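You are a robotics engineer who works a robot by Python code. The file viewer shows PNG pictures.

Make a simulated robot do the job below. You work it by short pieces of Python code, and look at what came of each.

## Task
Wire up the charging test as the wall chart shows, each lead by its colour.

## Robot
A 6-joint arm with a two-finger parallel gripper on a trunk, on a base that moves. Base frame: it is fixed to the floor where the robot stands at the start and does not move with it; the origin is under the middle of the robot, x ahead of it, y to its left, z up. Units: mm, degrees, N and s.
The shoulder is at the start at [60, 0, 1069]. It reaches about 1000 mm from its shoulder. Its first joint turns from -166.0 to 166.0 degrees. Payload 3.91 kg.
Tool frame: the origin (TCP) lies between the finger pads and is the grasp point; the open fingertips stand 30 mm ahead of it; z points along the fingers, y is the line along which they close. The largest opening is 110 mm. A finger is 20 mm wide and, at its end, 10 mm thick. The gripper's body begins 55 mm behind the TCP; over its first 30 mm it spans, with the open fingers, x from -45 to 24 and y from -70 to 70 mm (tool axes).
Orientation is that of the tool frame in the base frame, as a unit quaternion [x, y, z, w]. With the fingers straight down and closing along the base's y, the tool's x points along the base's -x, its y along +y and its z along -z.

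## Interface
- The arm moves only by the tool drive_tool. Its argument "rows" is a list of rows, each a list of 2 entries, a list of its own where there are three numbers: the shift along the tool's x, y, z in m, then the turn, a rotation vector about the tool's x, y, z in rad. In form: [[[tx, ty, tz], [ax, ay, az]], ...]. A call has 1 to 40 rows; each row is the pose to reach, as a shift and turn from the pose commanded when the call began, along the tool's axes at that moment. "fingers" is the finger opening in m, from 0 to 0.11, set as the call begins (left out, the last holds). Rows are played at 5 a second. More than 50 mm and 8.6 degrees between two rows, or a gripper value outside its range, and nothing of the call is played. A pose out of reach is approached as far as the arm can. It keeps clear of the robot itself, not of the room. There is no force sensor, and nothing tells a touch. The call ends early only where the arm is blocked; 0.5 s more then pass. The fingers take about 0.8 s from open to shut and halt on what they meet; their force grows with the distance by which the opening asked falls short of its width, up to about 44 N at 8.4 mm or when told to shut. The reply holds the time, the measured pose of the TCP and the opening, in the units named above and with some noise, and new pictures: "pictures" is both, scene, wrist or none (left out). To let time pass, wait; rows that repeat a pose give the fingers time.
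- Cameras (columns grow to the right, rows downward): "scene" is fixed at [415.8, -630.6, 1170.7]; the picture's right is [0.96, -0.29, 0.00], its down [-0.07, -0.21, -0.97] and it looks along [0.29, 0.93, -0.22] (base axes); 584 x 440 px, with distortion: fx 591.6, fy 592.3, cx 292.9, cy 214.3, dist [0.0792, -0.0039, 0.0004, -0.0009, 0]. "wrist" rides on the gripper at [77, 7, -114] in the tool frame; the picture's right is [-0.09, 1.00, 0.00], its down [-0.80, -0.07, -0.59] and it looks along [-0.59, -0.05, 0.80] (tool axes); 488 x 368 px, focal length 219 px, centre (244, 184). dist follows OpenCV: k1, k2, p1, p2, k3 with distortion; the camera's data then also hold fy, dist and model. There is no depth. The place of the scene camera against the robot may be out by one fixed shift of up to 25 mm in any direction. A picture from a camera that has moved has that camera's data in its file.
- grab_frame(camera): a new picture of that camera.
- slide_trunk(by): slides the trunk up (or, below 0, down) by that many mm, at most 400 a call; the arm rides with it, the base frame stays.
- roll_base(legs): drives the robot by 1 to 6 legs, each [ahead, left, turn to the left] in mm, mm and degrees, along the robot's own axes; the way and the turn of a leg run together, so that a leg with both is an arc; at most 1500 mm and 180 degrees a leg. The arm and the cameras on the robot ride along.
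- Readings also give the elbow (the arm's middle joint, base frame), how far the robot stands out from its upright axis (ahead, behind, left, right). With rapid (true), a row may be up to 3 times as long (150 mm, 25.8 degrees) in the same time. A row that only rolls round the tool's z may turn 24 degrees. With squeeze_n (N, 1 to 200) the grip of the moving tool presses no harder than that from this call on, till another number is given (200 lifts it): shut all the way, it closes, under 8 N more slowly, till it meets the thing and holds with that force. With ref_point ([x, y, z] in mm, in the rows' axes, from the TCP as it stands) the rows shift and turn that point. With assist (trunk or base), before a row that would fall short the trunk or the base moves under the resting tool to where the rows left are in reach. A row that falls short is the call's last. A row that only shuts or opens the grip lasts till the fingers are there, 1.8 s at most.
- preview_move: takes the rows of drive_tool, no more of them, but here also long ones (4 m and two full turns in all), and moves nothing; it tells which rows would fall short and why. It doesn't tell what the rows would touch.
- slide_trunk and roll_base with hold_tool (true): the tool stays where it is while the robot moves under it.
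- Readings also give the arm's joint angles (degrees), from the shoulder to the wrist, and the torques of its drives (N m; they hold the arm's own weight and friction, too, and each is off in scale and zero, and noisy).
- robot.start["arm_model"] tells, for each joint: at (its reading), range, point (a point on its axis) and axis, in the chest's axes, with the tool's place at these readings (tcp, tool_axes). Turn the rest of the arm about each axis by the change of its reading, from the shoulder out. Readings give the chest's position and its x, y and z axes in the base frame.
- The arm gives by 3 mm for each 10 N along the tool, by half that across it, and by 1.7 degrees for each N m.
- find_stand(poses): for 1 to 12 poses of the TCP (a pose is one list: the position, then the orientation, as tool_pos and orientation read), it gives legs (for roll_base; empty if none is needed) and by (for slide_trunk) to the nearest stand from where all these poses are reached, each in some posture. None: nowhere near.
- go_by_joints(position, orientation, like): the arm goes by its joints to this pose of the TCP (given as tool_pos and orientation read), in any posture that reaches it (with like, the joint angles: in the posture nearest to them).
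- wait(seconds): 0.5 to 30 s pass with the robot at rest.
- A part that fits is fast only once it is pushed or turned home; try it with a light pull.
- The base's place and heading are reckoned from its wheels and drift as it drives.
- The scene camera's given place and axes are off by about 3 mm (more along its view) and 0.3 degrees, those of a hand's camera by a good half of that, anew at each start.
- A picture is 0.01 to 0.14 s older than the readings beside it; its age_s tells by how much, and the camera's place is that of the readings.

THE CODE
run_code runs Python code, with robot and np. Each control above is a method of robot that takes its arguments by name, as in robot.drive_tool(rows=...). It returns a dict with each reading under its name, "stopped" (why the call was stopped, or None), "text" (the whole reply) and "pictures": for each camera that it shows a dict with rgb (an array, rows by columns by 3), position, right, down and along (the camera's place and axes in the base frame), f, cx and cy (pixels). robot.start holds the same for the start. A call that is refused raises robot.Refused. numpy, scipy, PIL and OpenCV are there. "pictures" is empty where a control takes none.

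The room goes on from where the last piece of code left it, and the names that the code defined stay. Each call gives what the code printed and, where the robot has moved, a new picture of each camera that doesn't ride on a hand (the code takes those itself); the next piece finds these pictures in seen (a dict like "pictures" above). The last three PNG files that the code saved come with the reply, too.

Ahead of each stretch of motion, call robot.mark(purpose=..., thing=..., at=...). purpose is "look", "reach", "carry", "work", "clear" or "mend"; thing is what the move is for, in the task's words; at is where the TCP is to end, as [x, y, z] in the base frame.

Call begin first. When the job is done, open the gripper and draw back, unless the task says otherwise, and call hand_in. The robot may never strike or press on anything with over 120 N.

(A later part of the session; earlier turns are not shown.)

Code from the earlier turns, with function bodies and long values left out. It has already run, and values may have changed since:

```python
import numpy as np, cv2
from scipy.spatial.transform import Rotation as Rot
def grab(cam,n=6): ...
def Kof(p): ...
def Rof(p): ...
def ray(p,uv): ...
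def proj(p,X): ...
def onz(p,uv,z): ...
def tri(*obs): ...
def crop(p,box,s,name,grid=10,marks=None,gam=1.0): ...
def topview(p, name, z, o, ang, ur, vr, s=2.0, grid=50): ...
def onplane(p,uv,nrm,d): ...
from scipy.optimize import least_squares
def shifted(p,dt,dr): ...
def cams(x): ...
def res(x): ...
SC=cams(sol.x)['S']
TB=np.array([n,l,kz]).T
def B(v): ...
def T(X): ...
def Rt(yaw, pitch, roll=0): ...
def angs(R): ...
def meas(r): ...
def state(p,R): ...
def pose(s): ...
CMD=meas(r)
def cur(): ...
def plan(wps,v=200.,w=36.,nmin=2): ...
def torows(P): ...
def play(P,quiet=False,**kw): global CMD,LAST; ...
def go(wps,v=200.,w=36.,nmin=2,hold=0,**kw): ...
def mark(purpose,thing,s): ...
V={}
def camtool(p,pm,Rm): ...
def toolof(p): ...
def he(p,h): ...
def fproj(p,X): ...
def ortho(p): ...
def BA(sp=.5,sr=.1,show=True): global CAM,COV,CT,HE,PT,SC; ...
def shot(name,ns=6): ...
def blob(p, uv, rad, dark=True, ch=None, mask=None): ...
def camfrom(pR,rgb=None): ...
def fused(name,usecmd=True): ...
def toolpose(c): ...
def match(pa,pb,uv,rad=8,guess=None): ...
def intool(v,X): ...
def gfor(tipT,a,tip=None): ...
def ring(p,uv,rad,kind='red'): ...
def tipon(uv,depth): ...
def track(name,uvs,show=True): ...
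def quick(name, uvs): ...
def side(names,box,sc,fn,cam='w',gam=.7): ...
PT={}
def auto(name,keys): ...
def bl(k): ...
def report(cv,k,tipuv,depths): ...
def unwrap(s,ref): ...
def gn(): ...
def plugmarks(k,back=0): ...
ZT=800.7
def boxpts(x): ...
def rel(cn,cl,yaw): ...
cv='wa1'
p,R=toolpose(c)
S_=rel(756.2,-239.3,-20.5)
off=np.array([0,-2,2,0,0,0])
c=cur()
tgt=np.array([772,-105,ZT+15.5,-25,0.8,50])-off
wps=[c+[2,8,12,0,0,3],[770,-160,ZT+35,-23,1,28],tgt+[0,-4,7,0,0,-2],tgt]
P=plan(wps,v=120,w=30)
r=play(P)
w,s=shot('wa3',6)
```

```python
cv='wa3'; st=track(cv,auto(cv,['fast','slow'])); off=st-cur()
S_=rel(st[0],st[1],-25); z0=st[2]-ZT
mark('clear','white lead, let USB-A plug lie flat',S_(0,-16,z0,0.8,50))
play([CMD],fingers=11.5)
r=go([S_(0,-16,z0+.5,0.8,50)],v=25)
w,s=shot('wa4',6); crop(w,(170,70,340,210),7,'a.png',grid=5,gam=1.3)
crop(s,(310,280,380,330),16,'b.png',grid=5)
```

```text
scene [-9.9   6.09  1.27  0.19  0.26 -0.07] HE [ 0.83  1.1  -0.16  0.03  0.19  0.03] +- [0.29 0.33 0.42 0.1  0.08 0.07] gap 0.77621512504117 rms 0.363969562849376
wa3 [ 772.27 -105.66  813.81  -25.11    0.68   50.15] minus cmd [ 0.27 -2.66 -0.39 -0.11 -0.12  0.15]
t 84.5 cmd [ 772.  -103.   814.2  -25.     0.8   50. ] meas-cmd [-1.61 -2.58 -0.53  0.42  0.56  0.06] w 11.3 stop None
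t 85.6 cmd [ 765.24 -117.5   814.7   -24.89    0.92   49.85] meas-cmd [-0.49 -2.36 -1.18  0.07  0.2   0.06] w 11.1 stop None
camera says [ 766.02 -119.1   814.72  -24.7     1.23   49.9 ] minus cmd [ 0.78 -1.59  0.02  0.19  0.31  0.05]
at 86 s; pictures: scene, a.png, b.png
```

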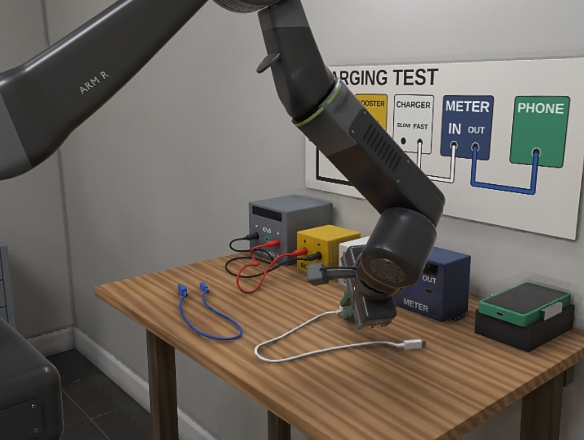

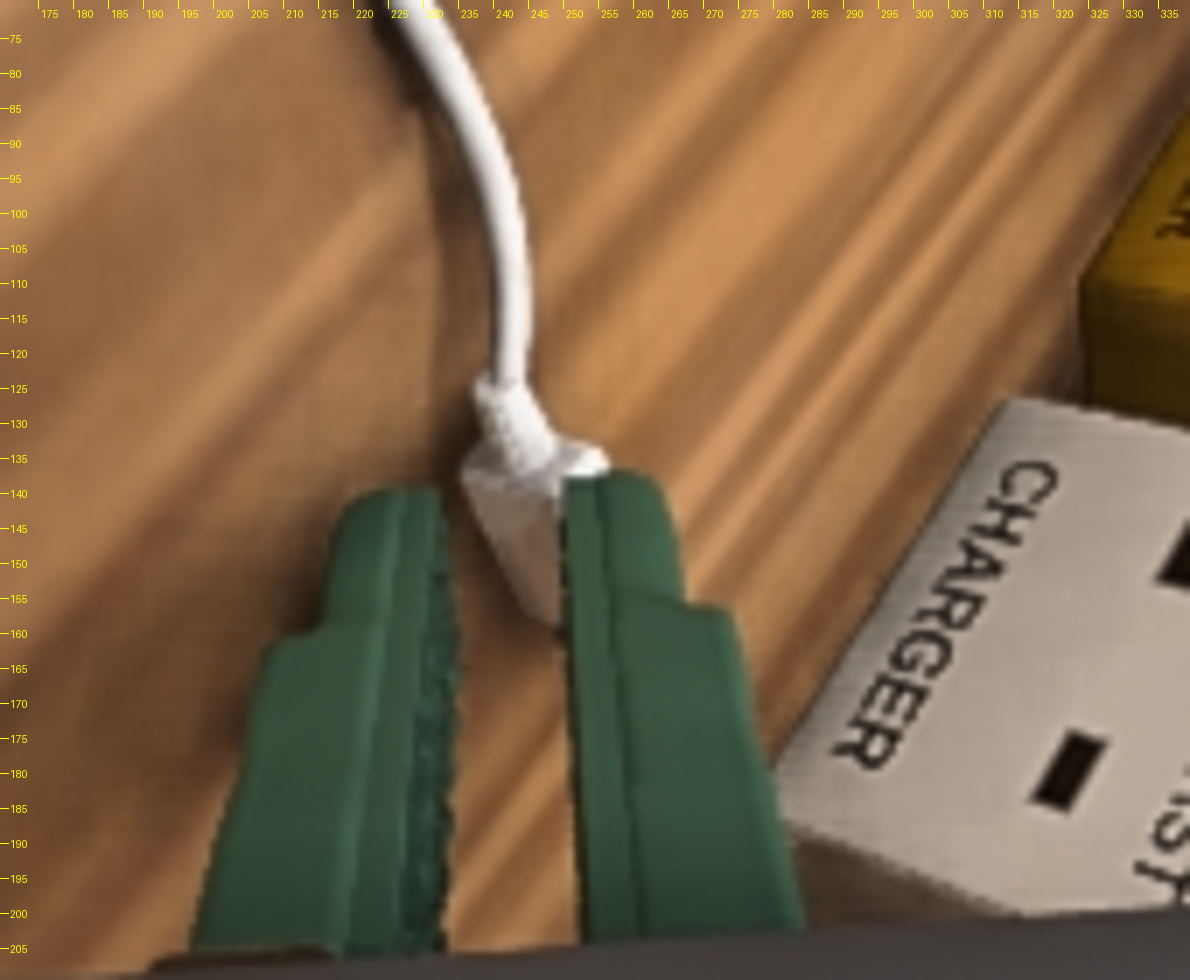

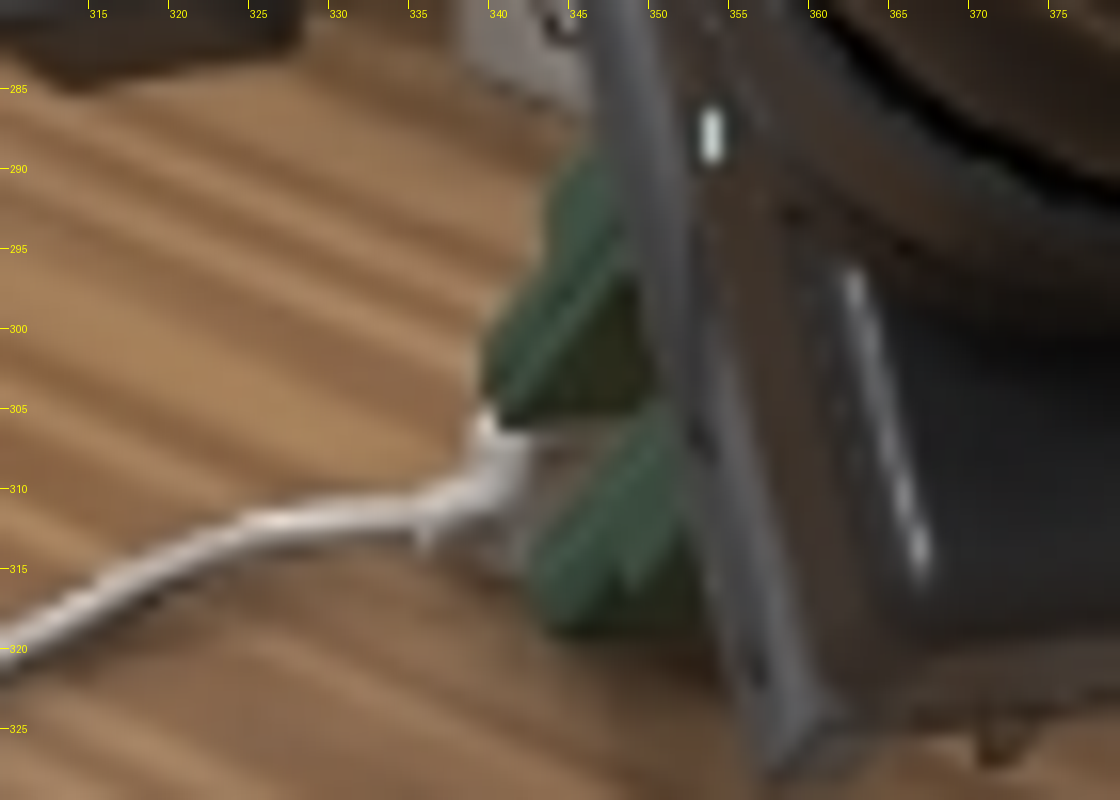

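```python
st=quick('wa4',auto('wa4',['fast'])); off=st-cur()
X=T(onz(CAM['wa4'],(237.5,123.5),ZT+8)); print('relief end',X)
S_=rel(st[0],st[1],-22)
mark('mend','white lead, USB-A plug sprang back on edge',S_(0,14,38,1,18))
r=go([S_(0,-2,22,1,47),S_(0,14,38,1,18)],v=60,w=36,fingers=17)
w,s=shot('wa5',8); crop(w,(170,70,340,210),7,'a.png',grid=5,gam=1.3)
crop(s,(310,270,380,330),16,'b.png',grid=5)
```

```text
wa4 [ 765.38 -119.33  814.29  -24.74    1.19   49.92] minus cmd [ 0.14 -1.83 -0.41  0.15  0.27  0.07]
relief end [ 749.49 -107.06  808.7 ]
t 87.4 cmd [ 770.48 -104.52  839.11  -22.15    0.73   17.93] meas-cmd [-1.48 -2.98  0.28  0.09  0.1  -0.11] w 17.3 stop None
camera says [ 769.25 -107.39  839.75  -22.17    0.79   17.82] minus cmd [-1.23 -2.87  0.64 -0.02  0.06 -0.1 ]
at 87 s; pictures: scene, a.png, b.png
```

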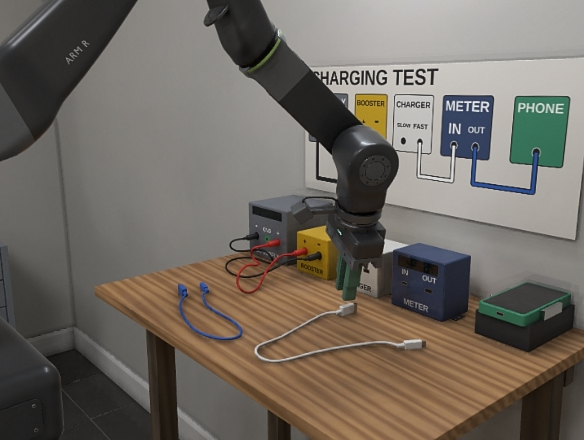

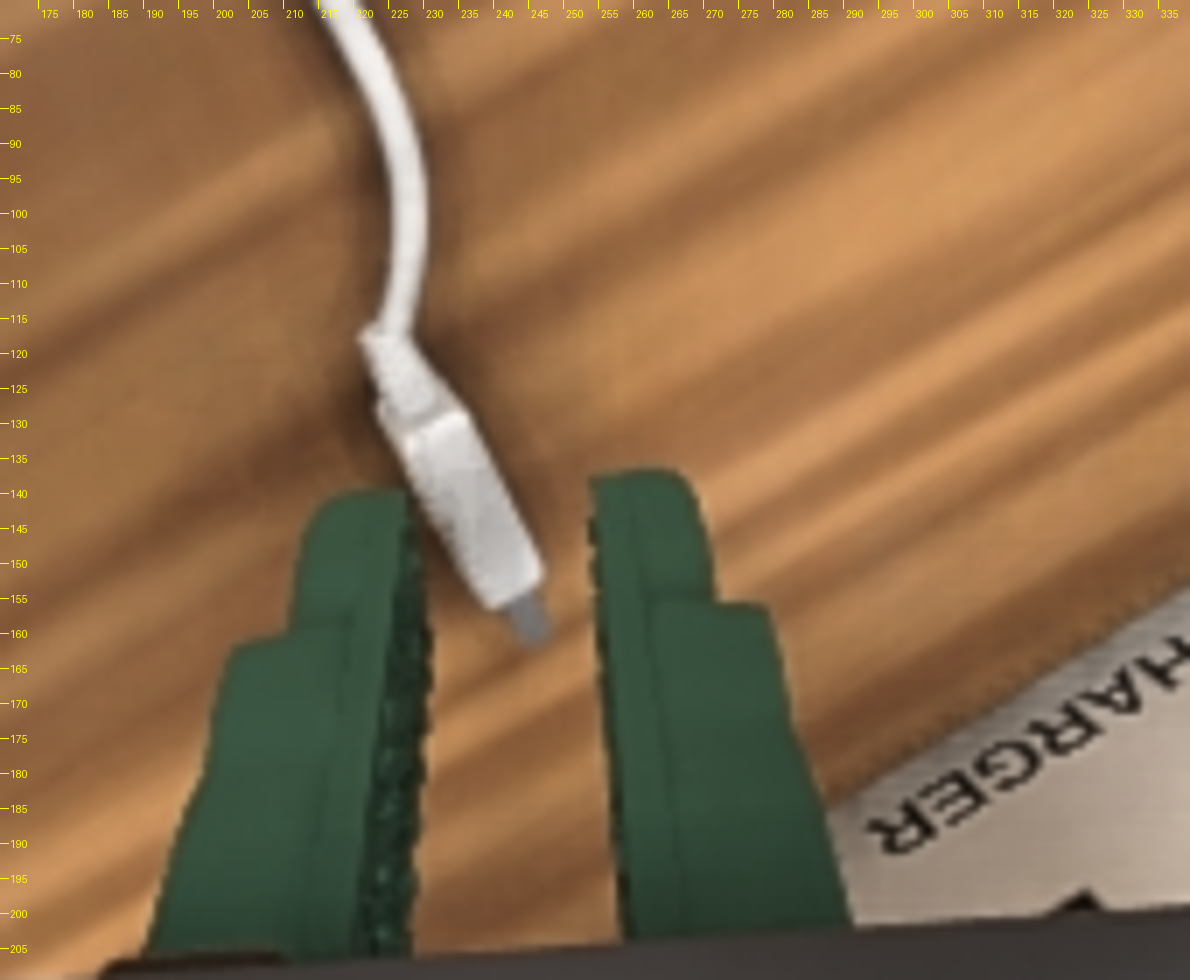

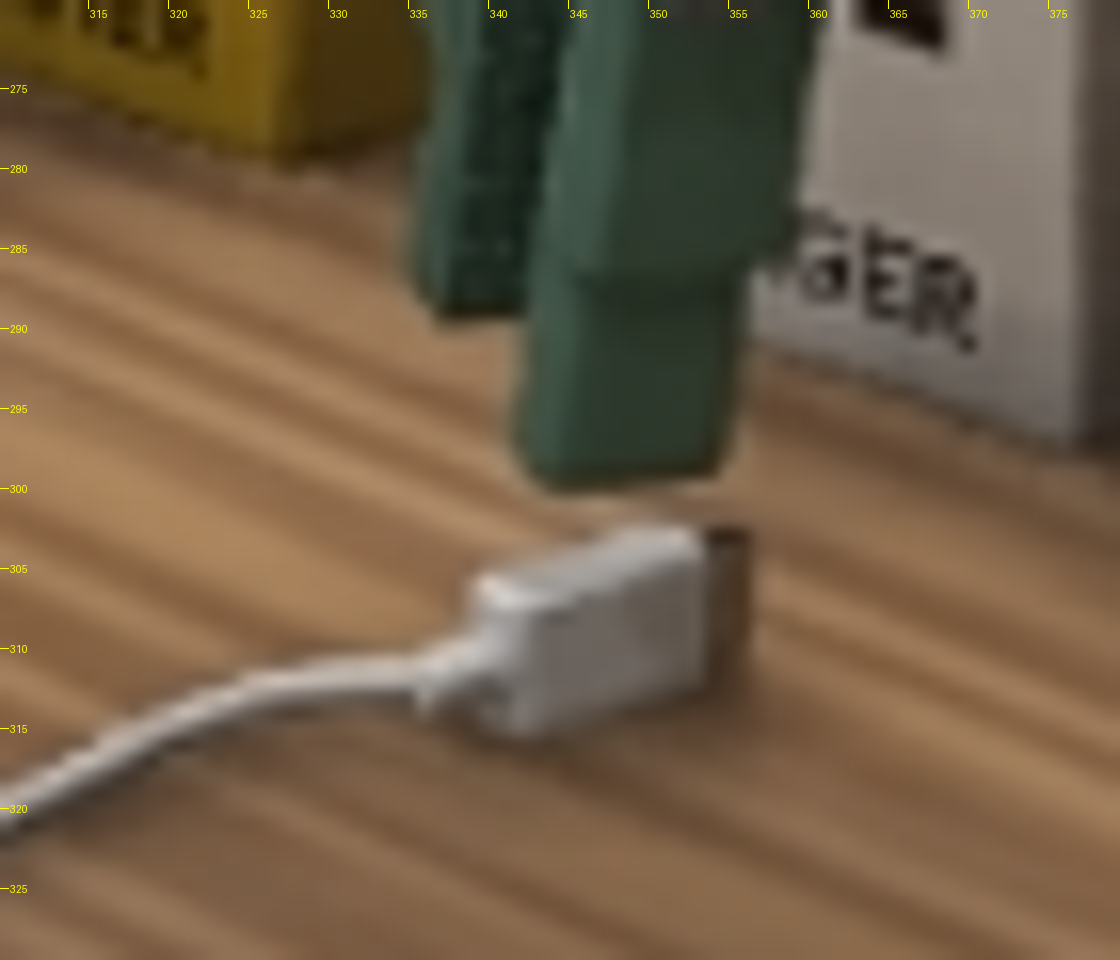

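```python
cv='wa5'; c=he(fused(cv,False),HE); CAM[cv]=c
crop({**c,'rgb':w['rgb']},(280,100,488,215),6,'a.png',marks=proj(c,[PT[k] for k in('fast','slow','chBL')]))
o={(-1,-1,1):(227,132.8),(-1,1,1):(236.4,128.1),(1,-1,1):(238.8,157.1),(1,1,1):(247.9,152.3),(-1,-1,0):(222.8,127.5)}
os_={(1,-1,1):(353.6,304.1),(1,-1,0):(353.5,312.4),(-1,-1,1):(342,307.5),(-1,-1,0):(342,315.9),(-1,1,1):(338.7,305.6)}
so=least_squares(lambda x:np.concatenate([proj(c,boxpts(x)[k])-u for k,u in o.items()]+[proj(SC,boxpts(x)[k])-u for k,u in os_.items()]),[770,-108,0,25,8,15]); print(so.x,so.fun)
print(state(*toolpose(c))-cur())
```

```text
[ 774.75 -105.67   -4.61   24.96    8.73   13.92] [-0.1   0.57  0.13  0.03  0.09  0.03 -0.18  0.02  0.02 -0.32 -0.02  0.04
 -0.05 -0.19 -0.08  0.1  -0.18 -0.11 -0.34  0.36]
[-1.35 -2.92  0.46  0.04  0.08 -0.11]
at 87 s; pictures: a.png
```

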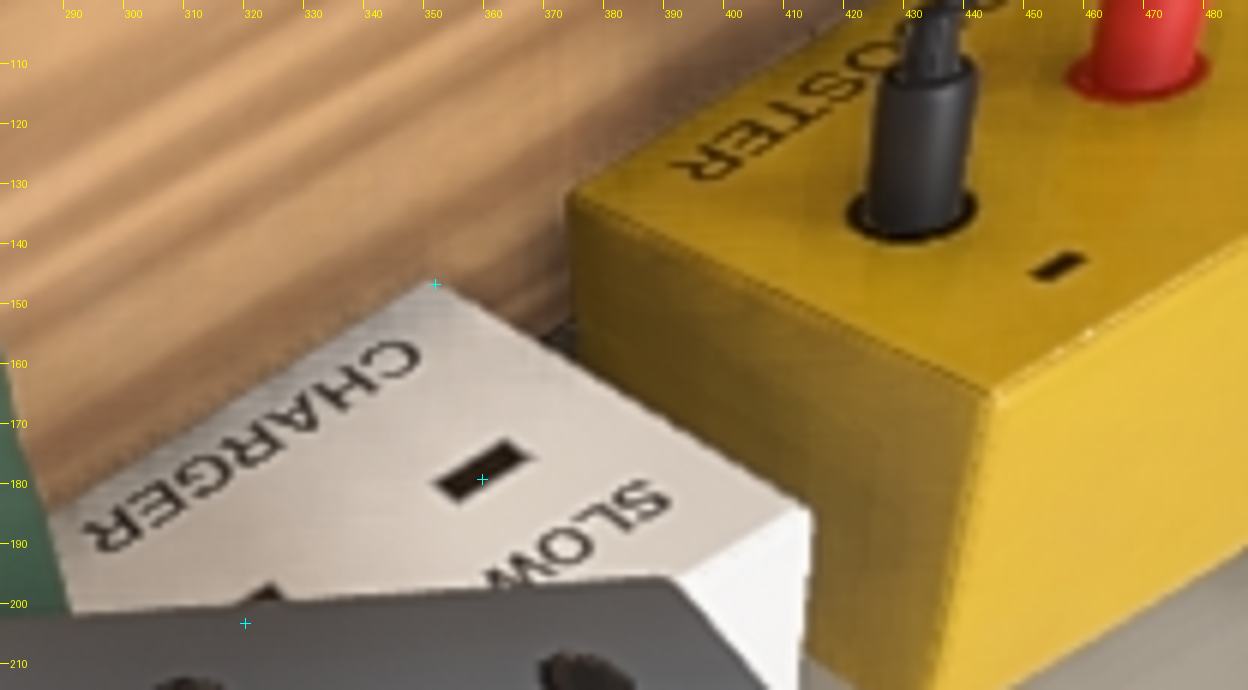

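```python
st=quick(cv,auto(cv,['slow'])); c=CAM[cv]; off=st-cur()
so=least_squares(lambda x:np.concatenate([proj(c,boxpts(x)[k])-u for k,u in o.items()]+[proj(SC,boxpts(x)[k])-u for k,u in os_.items()]),so.x); print(so.x)
def edgeposer(cn,cl,yaw,t,gap,pitch=0.5):
    f=np.array([np.cos(np.radians(yaw)),np.sin(np.radians(yaw)),0]); g=np.array([-f[1],f[0],0])
    def E(a,u,z,ro,gap=gap,pitch=pitch):
        e=np.array([cn,cl,ZT+z])+a*f-(u+t/2)*g
        return np.r_[e+T(Rt(yaw,pitch,ro)@np.array([0,gap/2,-3])),yaw,pitch,ro]-off
    return E
E=edgeposer(*so.x[:3],8,17.3)
mark('work','white lead, roll USB-A plug flat under a fingertip',E(-1.5,13,6.5,0))
go([E(-1.5,-10,22,18),E(-1.5,-10,15.3,18)],v=40)
w,s=shot('wa6',2)
r=go([E(-1.5,u,z,ro) for u,z,ro in[(-4.9,15.3,18),(-1.9,15.6,18),(3,14.8,13),(7,12.6,8),(10.4,9.7,3),(13,6.6,0)]],v=16,w=14); print(r['joint torques'])
w,s=shot('wa7',6); side(['wa6','wa7'],(200,100,280,200),9,'a.png',gam=1.2)
crop(s,(315,280,375,330),16,'b.png',grid=5)
```

```text
wa5 [ 769.79 -107.87  840.12  -22.14    0.88   17.84] minus cmd [-0.7  -3.35  1.    0.01  0.15 -0.08]
[ 775.42 -105.99   -4.67   24.93    8.65   14.21]
t 88.5 cmd [775.68 -89.26 820.52  -4.68   0.35  18.08] meas-cmd [-2.12 -0.13  3.57  0.06  0.19 -0.32] w 16.6 stop None
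camera says [775.57 -91.51 825.59  -4.66   0.49  17.88] minus cmd [-0.11 -2.24  5.07  0.02  0.14 -0.2 ]
t 91.5 cmd [ 773.92 -110.84  809.3    -4.68    0.35    0.08] meas-cmd [-0.86 -1.53 -1.09 -0.03  0.06 -0.39] w 17.4 stop None
[1.24, -22.8, 0.91, -6.79, -0.78, -0.05, 0.01]
camera says [ 773.06 -113.63  809.85   -4.71    0.31   -0.3 ] minus cmd [-0.85 -2.79  0.56 -0.04 -0.05 -0.38]
at 92 s; pictures: scene, a.png, b.png
```

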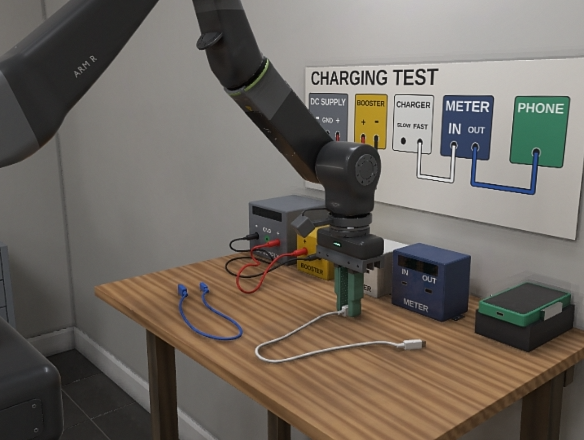

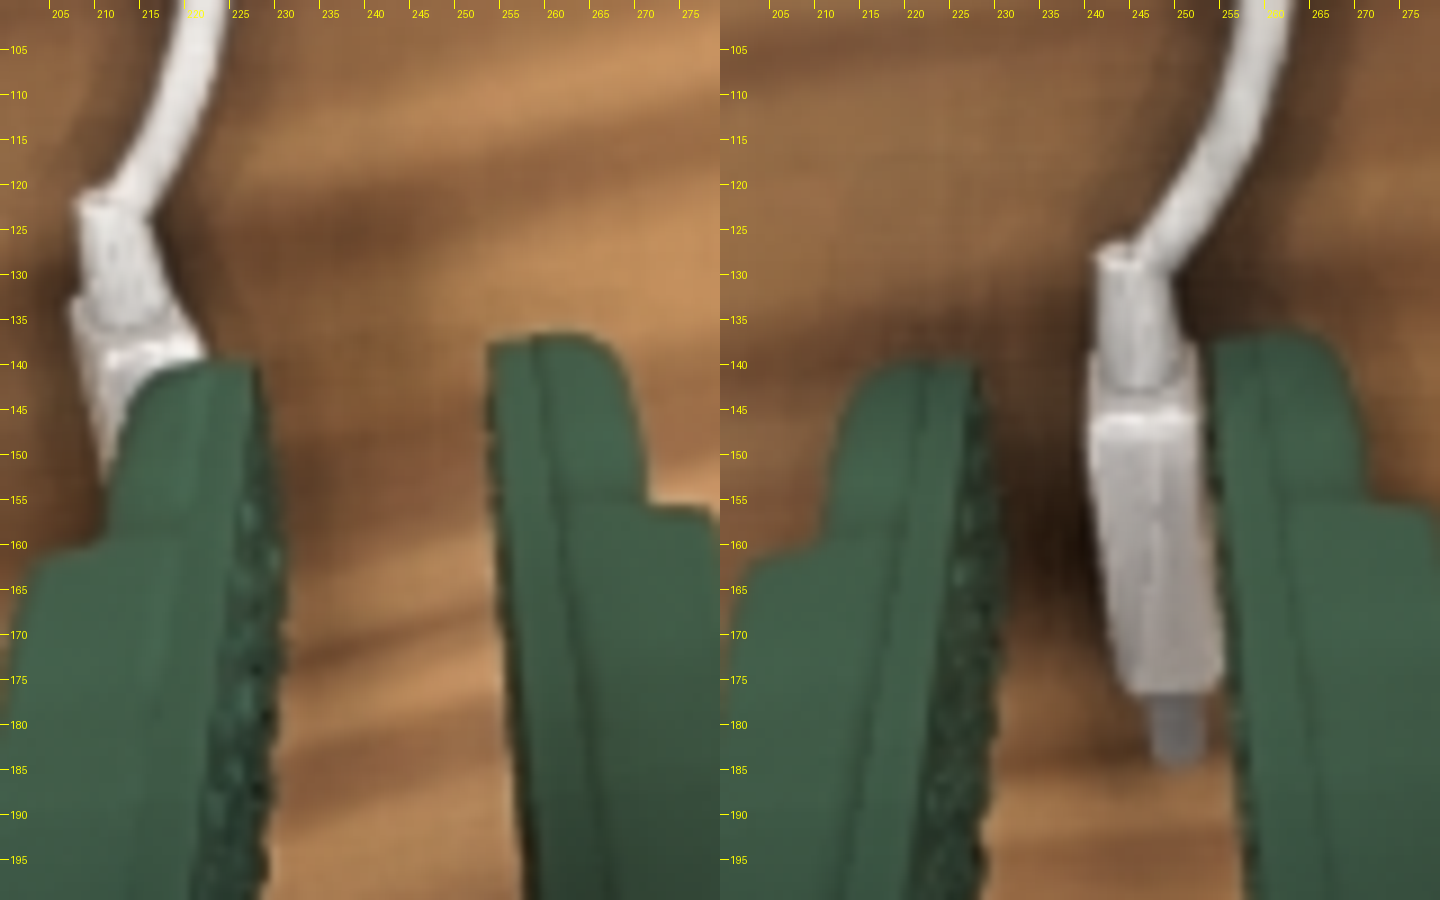

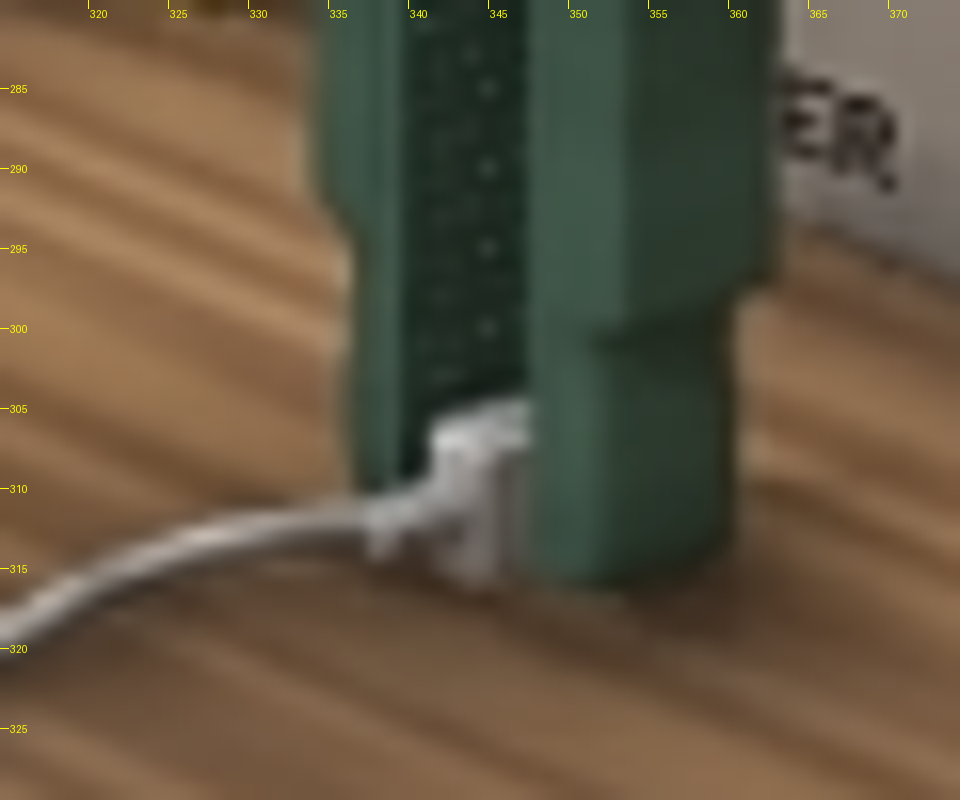

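```python
cv='wa7'; c=he(fused(cv,False),HE); CAM[cv]=c
crop({**c,'rgb':w['rgb']},(280,100,488,215),6,'a.png',marks=proj(c,[PT[k] for k in('fast','slow','chBL')]))
crop(w,(230,120,270,195),14,'b.png',grid=5,gam=1.2)
# plug height from the rolled view (wa4) and side views
for v in('r2b',): crop(V[v]['w'],(55,105,145,150),14,'c.png',grid=5,gam=1.5)
```

```text
at 92 s; pictures: a.png, b.png, c.png
```

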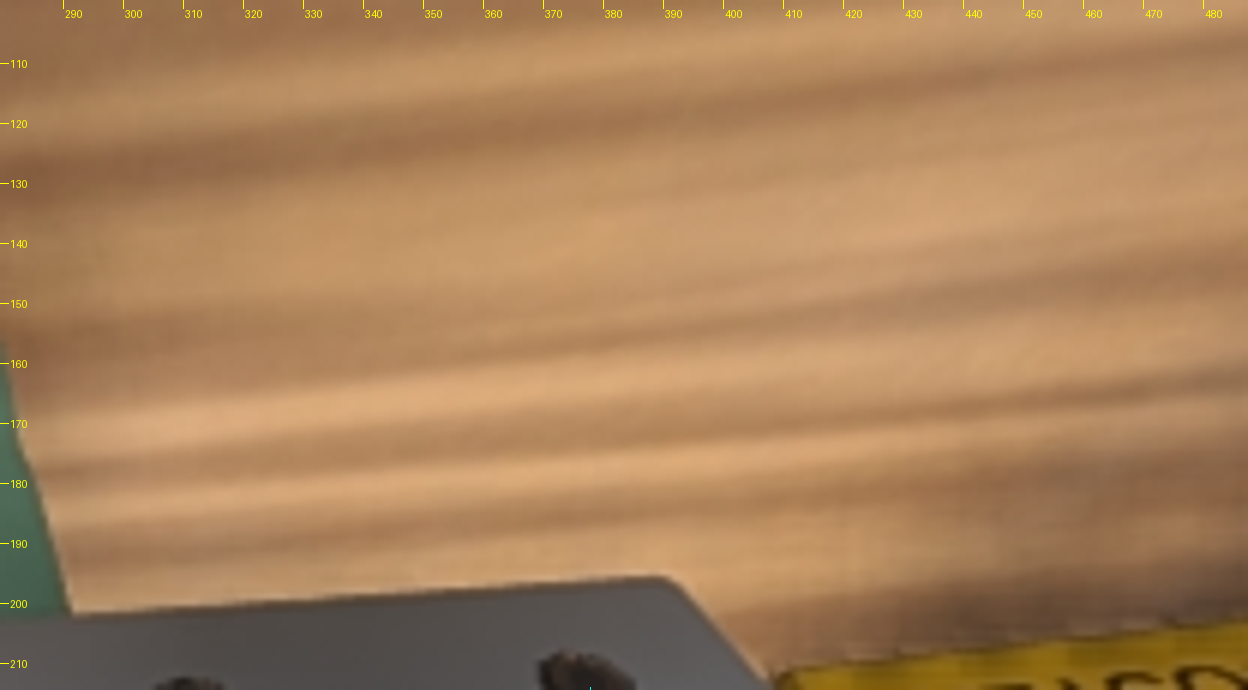

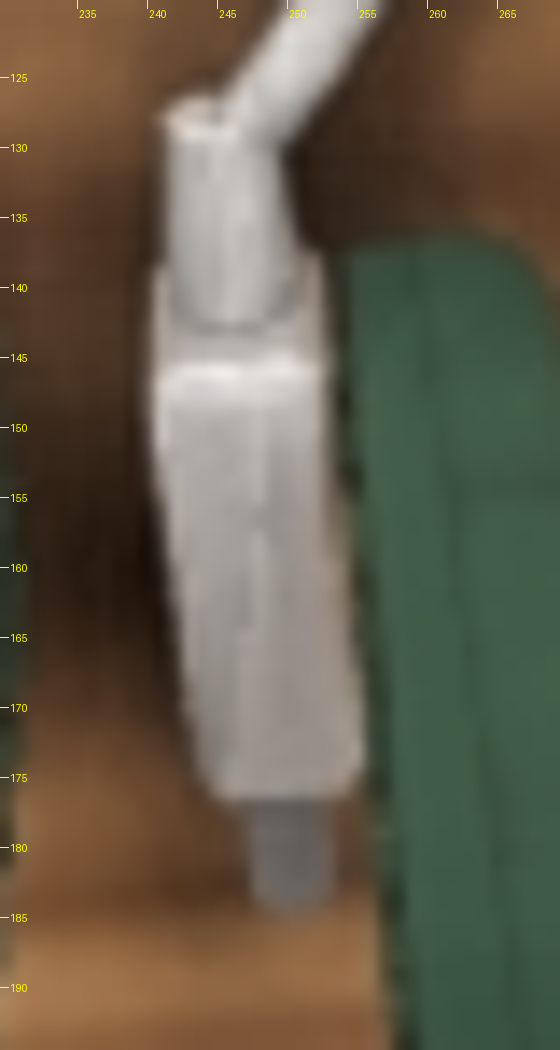

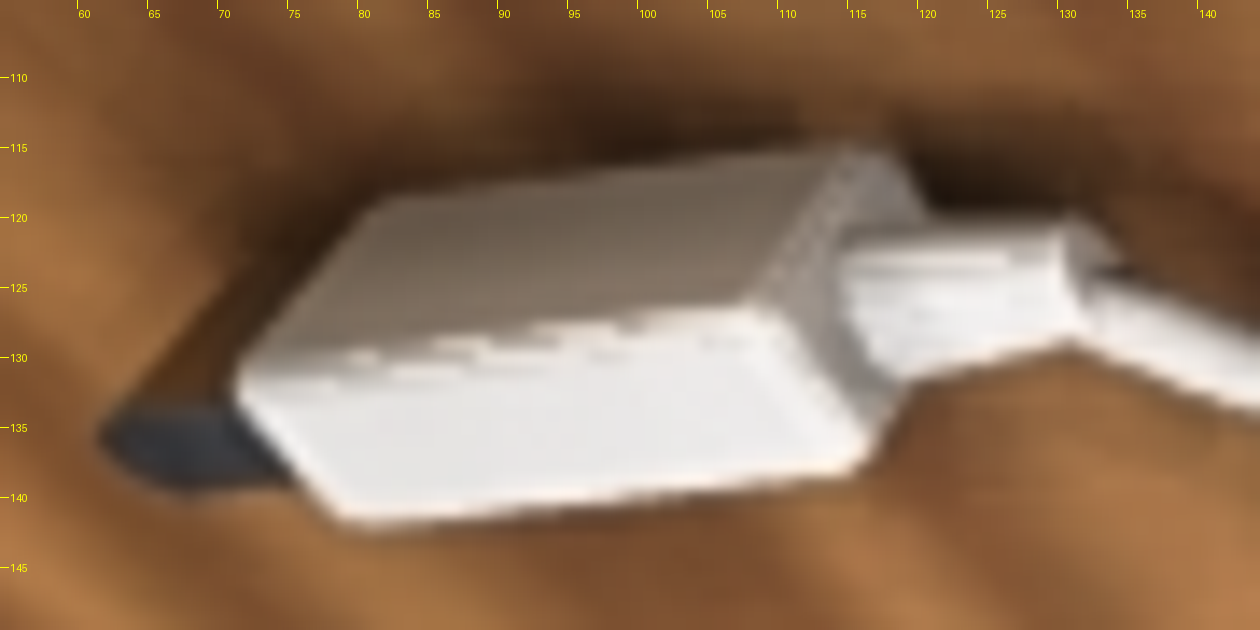

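```python
def silres(cam,edges,ctr,Rb,half,rr=1.0):
    out=[]
    for a,b in edges:
        o,v1=ray(cam,a); _,v2=ray(cam,b); m=np.cross(v1,v2); m/=np.linalg.norm(m); d=(ctr-o)@m
        if d<0: m=-m; d=-d
        out.append(d-(np.abs(Rb.T@m)@(np.array(half)-rr)+rr))
    return out
def Rz(yaw,roll=0,pitch=0): return TB@Rot.from_euler('ZYX',[yaw,-pitch,roll],degrees=True).as_matrix()
e_r2b=[((82,118.3),(113,114.8)),((81,142.3),(114,138.6)),((72,129.7),(80,119.3)),((72,134.3),(78,141.3)),((118.3,116),(120.8,119.8)),((117,136.3),(119.2,132.2))]
e_wa0=[((243.3,115),(244.2,137)),((253.7,115),(254.5,137)),((246,140.5),(253,140.2))]
for rr in(.6,1.0,1.5):
    f=lambda x:silres(CAM['r2b'],e_r2b,B([x[0],x[1],ZT+x[5]/2]),Rz(x[2]),[x[3]/2,x[4]/2,x[5]/2],rr)+silres(CAM['wa0'],e_wa0,B([x[0]+x[6],x[1]+x[7],ZT+x[5]/2]),Rz(x[2]),[x[3]/2,x[4]/2,x[5]/2],rr)+[x[6]*.3,x[7]*.3]
    so=least_squares(f,[761,-217,-11,25,8,15,0,0]); print(rr,so.x,np.abs(so.fun).max())
e7=[((240.2,149),(243.3,173)),((253,150),(255.6,173)),((246,176.7),(252,176.6)),((250.5,137.3),(252.3,137.2))]
so=least_squares(lambda x:silres(c,e7[:3],B([x[0],x[1],ZT+7.75]),Rz(x[2]),[12.5,4.2,7.75]),[775,-110,-4]); print(so.x,so.fun, state(*toolpose(c)))
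```

```text
0.6 [ 760.71 -217.53  -10.92   24.9     8.06   15.18    0.32    0.29] 0.09619569695761186
1.0 [ 760.53 -217.6   -11.27   24.95    8.26   15.56    0.45    0.37] 0.1342416940234552
1.5 [ 760.36 -217.69  -12.03   25.08    8.5    15.86    0.61    0.45] 0.18389040898894088
[ 777.61 -109.59   -3.66] [-0.03 -0.03 -0.  ] [ 773.06 -113.    809.03   -4.71    0.36   -0.3 ]
at 92 s; pictures: none, as the robot has not moved
```

```python
off=state(*toolpose(c))-cur(); PL=so.x.copy()
E=edgeposer(*PL,8,17.3)
mark('work','white lead, tilt USB-A plug between the fingers',E(-1.5,8.5,9,-21))
r=go([E(-1.5,12,16,-3),E(-1.5,5,23,-14),E(-1.5,-2.3,20,-21),E(-1.5,-2.3,16.5,-21)],v=45,w=30)
w,s=shot('wa8',6); crop(w,(200,100,290,200),11,'a.png',grid=5,gam=1.2)
crop(s,(315,280,375,330),16,'b.png',grid=5)
crop(w,(0,100,488,260),3,'c.png',grid=20,marks=proj(w,[PT[k] for k in('fast','slow','chBL','in','out','ph','meBR')]))
```

```text
t 93.6 cmd [777.42 -99.9  817.17  -3.63   0.49 -20.62] meas-cmd [-1.58 -3.11 -1.23 -0.16  0.09 -0.07] w 17.4 stop None
camera says [ 777.68 -103.79  818.03   -3.81    0.65  -20.73] minus cmd [ 0.26 -3.89  0.86 -0.18  0.16 -0.11]
at 94 s; pictures: scene, a.png, b.png, c.png
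```

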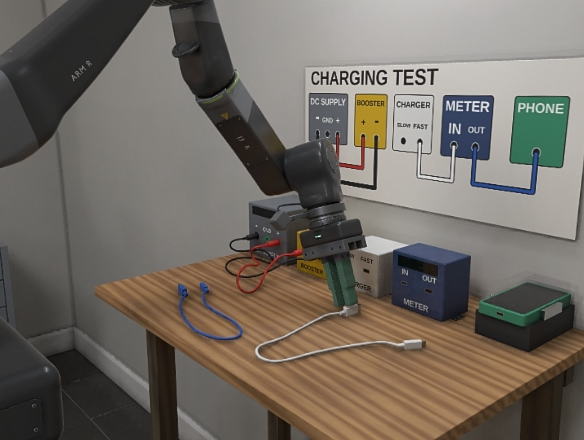

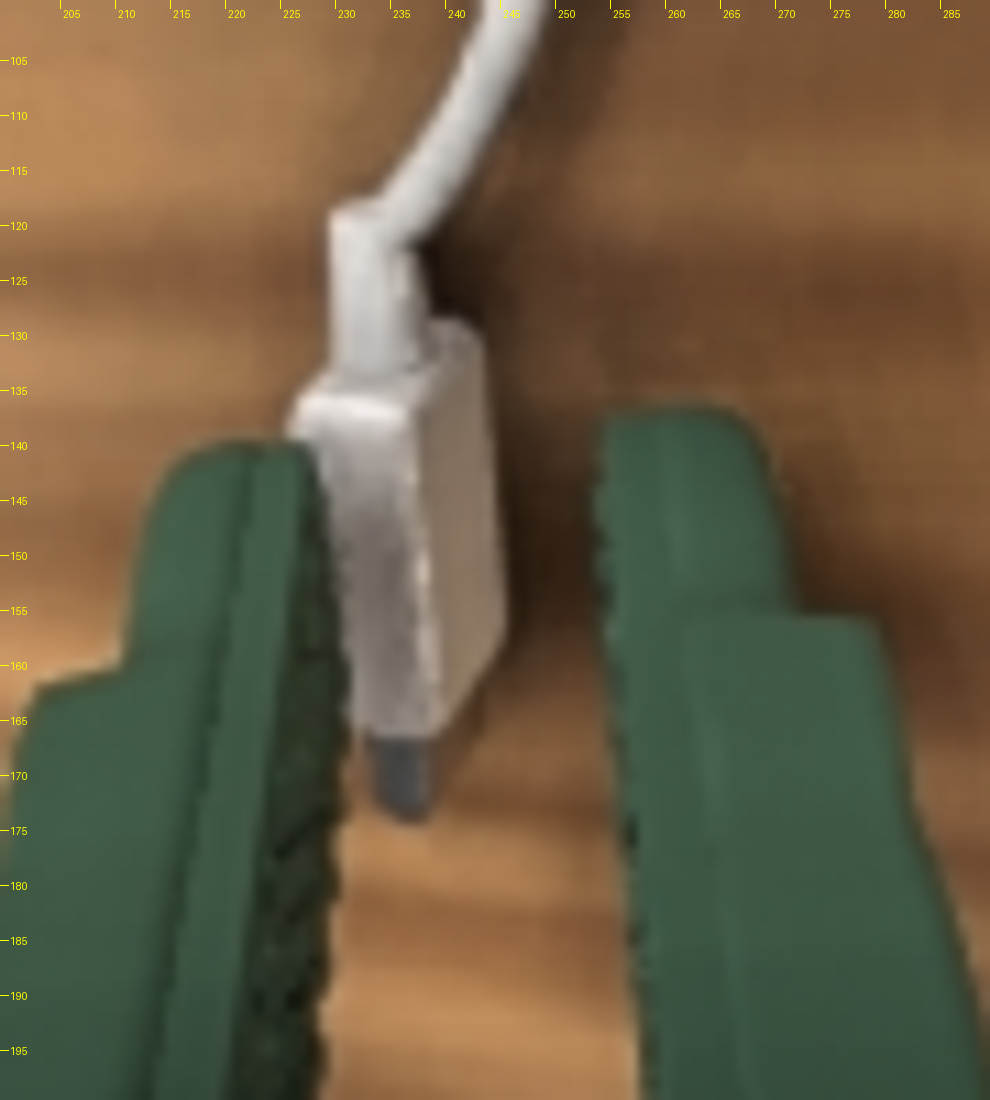

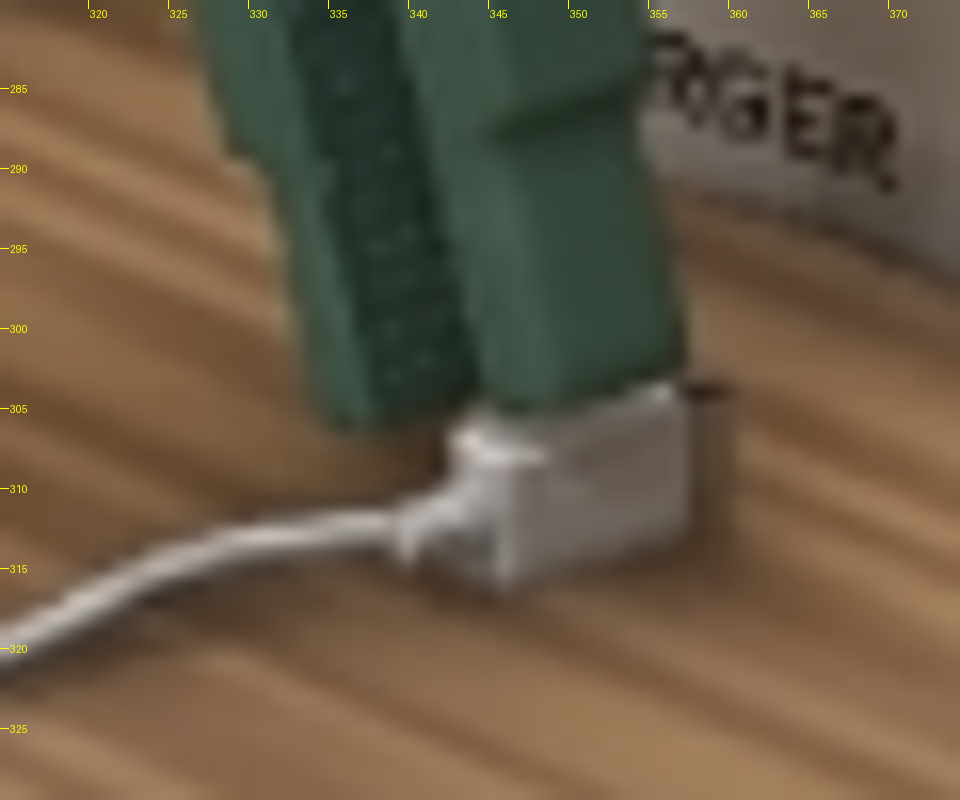

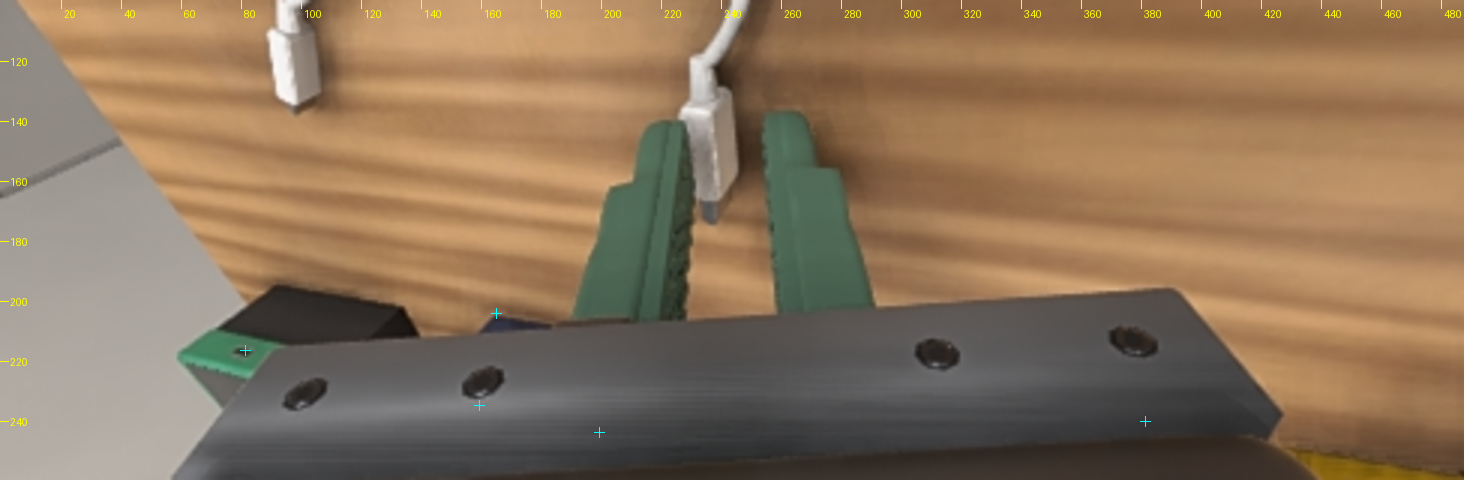

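```python
cv='wa8'; c=he(fused(cv,False),HE); CAM[cv]=c; st=state(*toolpose(c)); off=st-cur()
e8=[((243.6,132),(245.6,155)),((232,166.6),(239,166.4)),((240.3,165.5),(245,158.5)),((226.5,136),(229.3,133.5)),((238.5,128.6),(242,128.5)),((225.5,138),(225.7,139.5))]
so=least_squares(lambda x:silres(c,e8[:5],B([x[0],x[1],ZT+7.75+x[3]]),Rz(x[2]),[12.5,4.13,7.75])+[x[3]*.3],[*PL,0]); print(so.x,so.fun,st)
PL=so.x[:3]; E=edgeposer(*PL,8,17.4)
p,R=toolpose(c); e=T(p+R@np.array([0,-8.7,30])); print('edge now u',-(e[1]-PL[1])*np.cos(np.radians(PL[2]))+(e[0]-PL[0])*np.sin(np.radians(PL[2]))-4,'z',e[2]-ZT)
def arc(ph,W=15.5,d=2.3): ph=np.radians(ph); return W*np.sin(ph)-d*np.cos(ph),W*np.cos(ph)+d*np.sin(ph)
pre=1.4
r=go([E(-1.5,-2.3,15.5-pre,-21)]+[E(-1.5,arc(ph)[0],arc(ph)[1]-pre,-21) for ph in(8,18,28,36)],v=11); print(r['joint torques'])
w,s=shot('wa9',6); crop(w,(200,100,290,200),11,'a.png',grid=5,gam=1.2)
crop(s,(315,280,375,330),16,'b.png',grid=5)
```

```text
[ 777.79 -111.55   -4.19   -0.64] [-0.12 -0.25 -0.01 -0.24 -0.04 -0.19] [ 776.76 -103.4   816.99   -3.8     0.62  -20.71]
edge now u -2.8601089453217527 z 16.556611983075186
t 95.3 cmd [ 776.78 -109.99  813.06   -4.02    0.37  -20.91] meas-cmd [-0.46 -3.86  0.49 -0.3  -0.04 -0.42] w 17.6 stop None
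[0.08, -20.47, 0.84, -5.21, -0.47, -0.23, 0.05]
camera says [ 776.06 -112.73  815.59   -4.12    0.22  -21.24] minus cmd [-0.72 -2.74  2.53 -0.1  -0.16 -0.33]
at 95 s; pictures: scene, a.png, b.png
```

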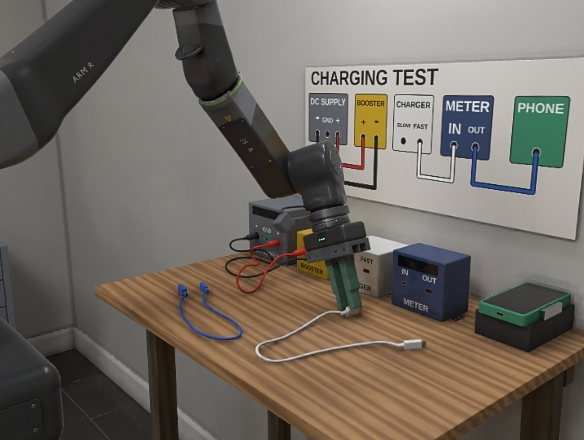

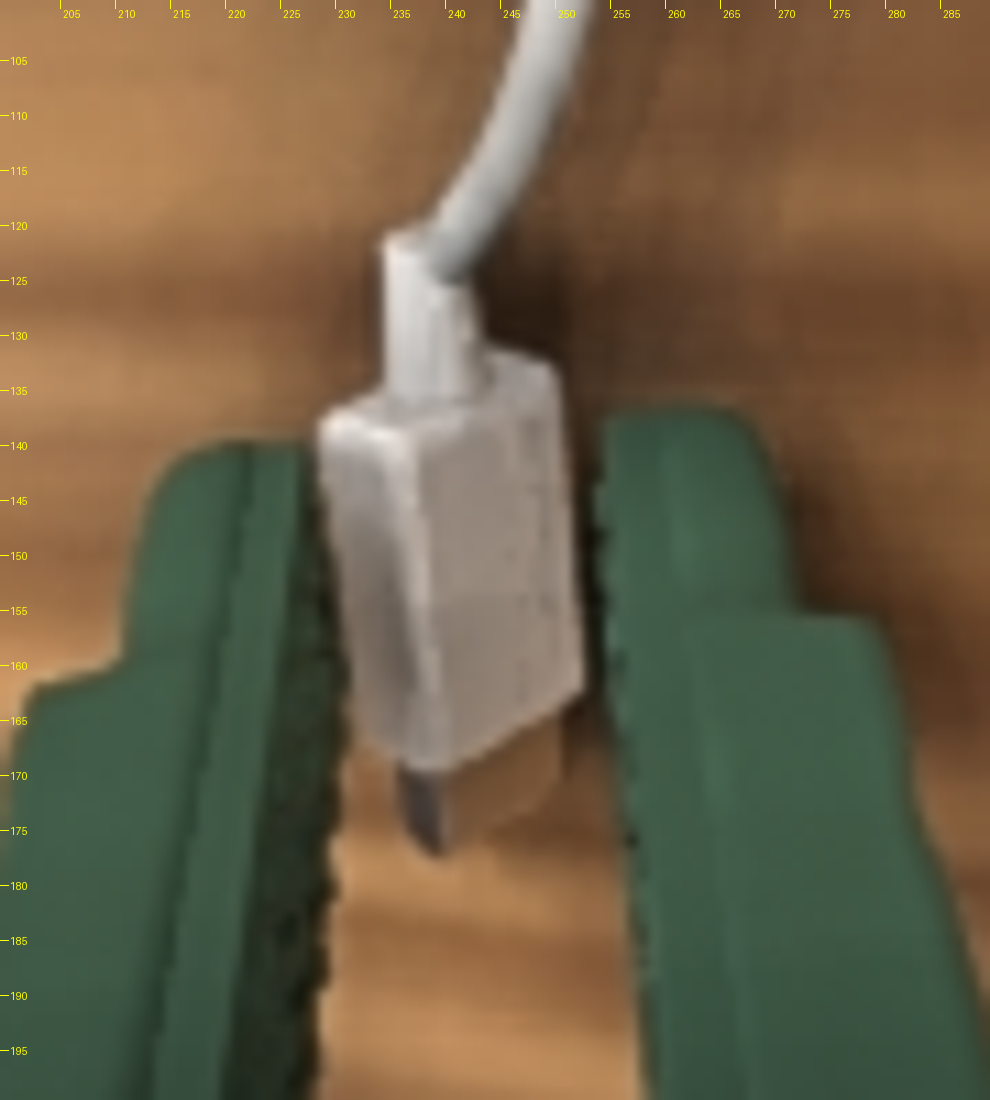

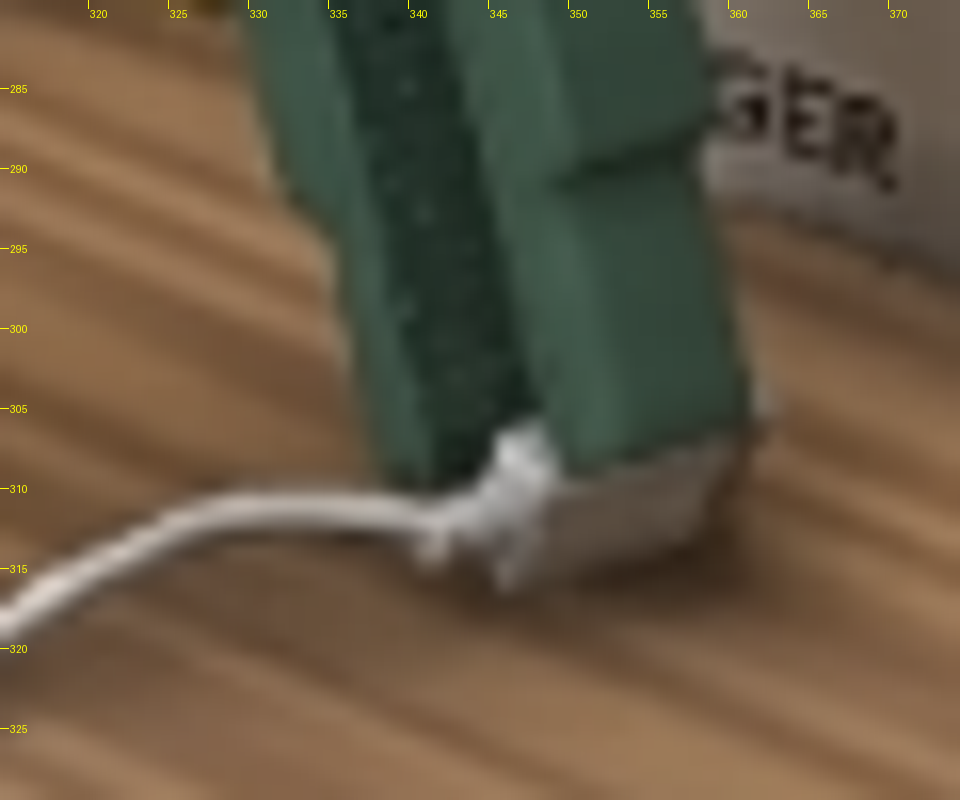

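```python
cv='wa9'; c=he(fused(cv,False),HE); CAM[cv]=c; st=state(*toolpose(c))
crop(w,(220,115,265,185),16,'a.png',grid=5,gam=1.0)
e9=[((250.3,135),(252.6,160)),((241,168.6),(251.5,163.3)),((229.5,137),(234,135)),((244,131),(248.5,132)),((228.4,139),(231.3,163)),((232,166.3),(235,169))]
def plugpose(x,W=15.5,t=8):
    # x: n,l of centre, yaw, roll, dz
    ph=np.radians(x[3]); return B([x[0],x[1],ZT+W/2*abs(np.cos(ph))+t/2*abs(np.sin(ph))+x[4]]),Rz(x[2],x[3])
def f(x):
    ctr,Rb=plugpose(x); K=[ctr+Rb@np.array([a,3.75,7.5]) for a in(-11,11)]
    uv=proj(c,K); a=np.array([236.3,141]);b=np.array([238.7,166]); m=np.array([b[1]-a[1],a[0]-b[0]]);m/=np.linalg.norm(m)
    return silres(c,e9,ctr,Rb,[12.5,4.1,7.75])+[x[4]*.3]+list((uv-a)@m*.3)
so=least_squares(f,[777,-115,-4,30,0]); print(so.x,so.fun,st)
ctr,Rb=plugpose(so.x); p,R=toolpose(c)
for nm,q in {'K':(4,7.75),'D':(-4,7.75),'B':(4,-7.75),'P':(-4,-7.75)}.items():
    X=ctr+Rb@np.array([0,*q]); print(nm,'tool',R.T@(X-p),'bench',T(X)-[0,0,ZT])
for y in(-8.8,8.8,18.8): print(y,T(p+R@np.array([0,y,30]))-[0,0,ZT])
```

```text
[ 777.44 -116.73   -4.96   23.4    -0.55] [-0.14 -0.15 -0.19 -0.    0.05 -0.1  -0.16 -0.2  -0.12] [ 776.19 -113.29  814.57   -4.22    0.28  -21.28]
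K tool [-1.52 -3.64 25.22] bench [ 777.49 -116.14   16.86]
D tool [-1.4  -9.33 30.84] bench [ 776.86 -123.45   13.68]
B tool [-1.54  7.26 36.24] bench [ 778.03 -110.      2.63]
P tool [-1.42  1.57 41.86] bench [ 777.39 -117.32   -0.55]
-8.8 [ 775.52 -122.56   14.27]
8.8 [ 776.73 -106.2     7.88]
18.8 [777.41 -96.91   4.25]
at 95 s; pictures: a.png
```

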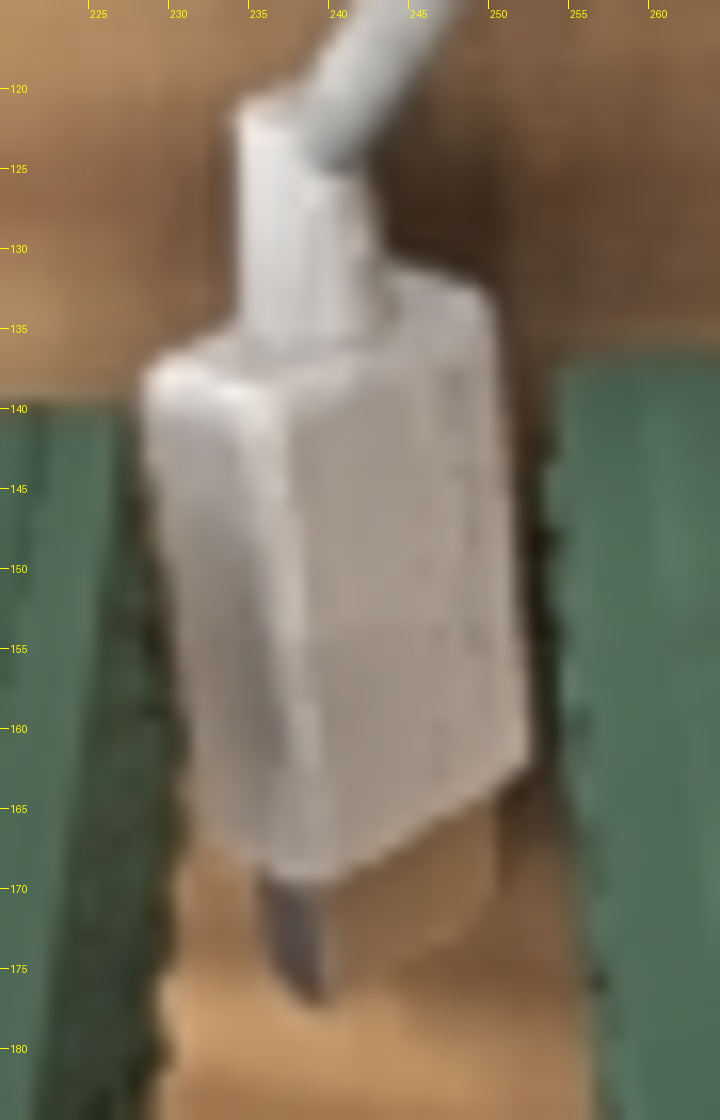

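```python
c0=cur(); gl=np.array([np.sin(np.radians(4.2)),np.cos(np.radians(4.2))])
def dl(du,dz,dro=0): return c0+np.r_[-du*gl,dz,0,0,dro]
r=go([dl(2.5,-1.0),dl(3.8,-3.2)],v=8); print(r['joint torques'])
w,s=shot('wa10',6); crop(w,(200,100,290,200),11,'a.png',grid=5,gam=1.1)
crop(s,(315,280,375,330),16,'b.png',grid=5)
```

```text
t 96.1 cmd [ 776.5  -113.78  809.86   -4.02    0.37  -20.91] meas-cmd [-1.52 -1.39  2.67 -0.07 -0.06 -0.3 ] w 17.3 stop None
[2.73, -18.71, 0.85, -4.88, -0.52, 0.03, 0.01]
camera says [ 775.97 -114.64  813.41   -4.02    0.32  -21.13] minus cmd [-0.54 -0.86  3.55 -0.01 -0.05 -0.22]
at 96 s; pictures: scene, a.png, b.png
```

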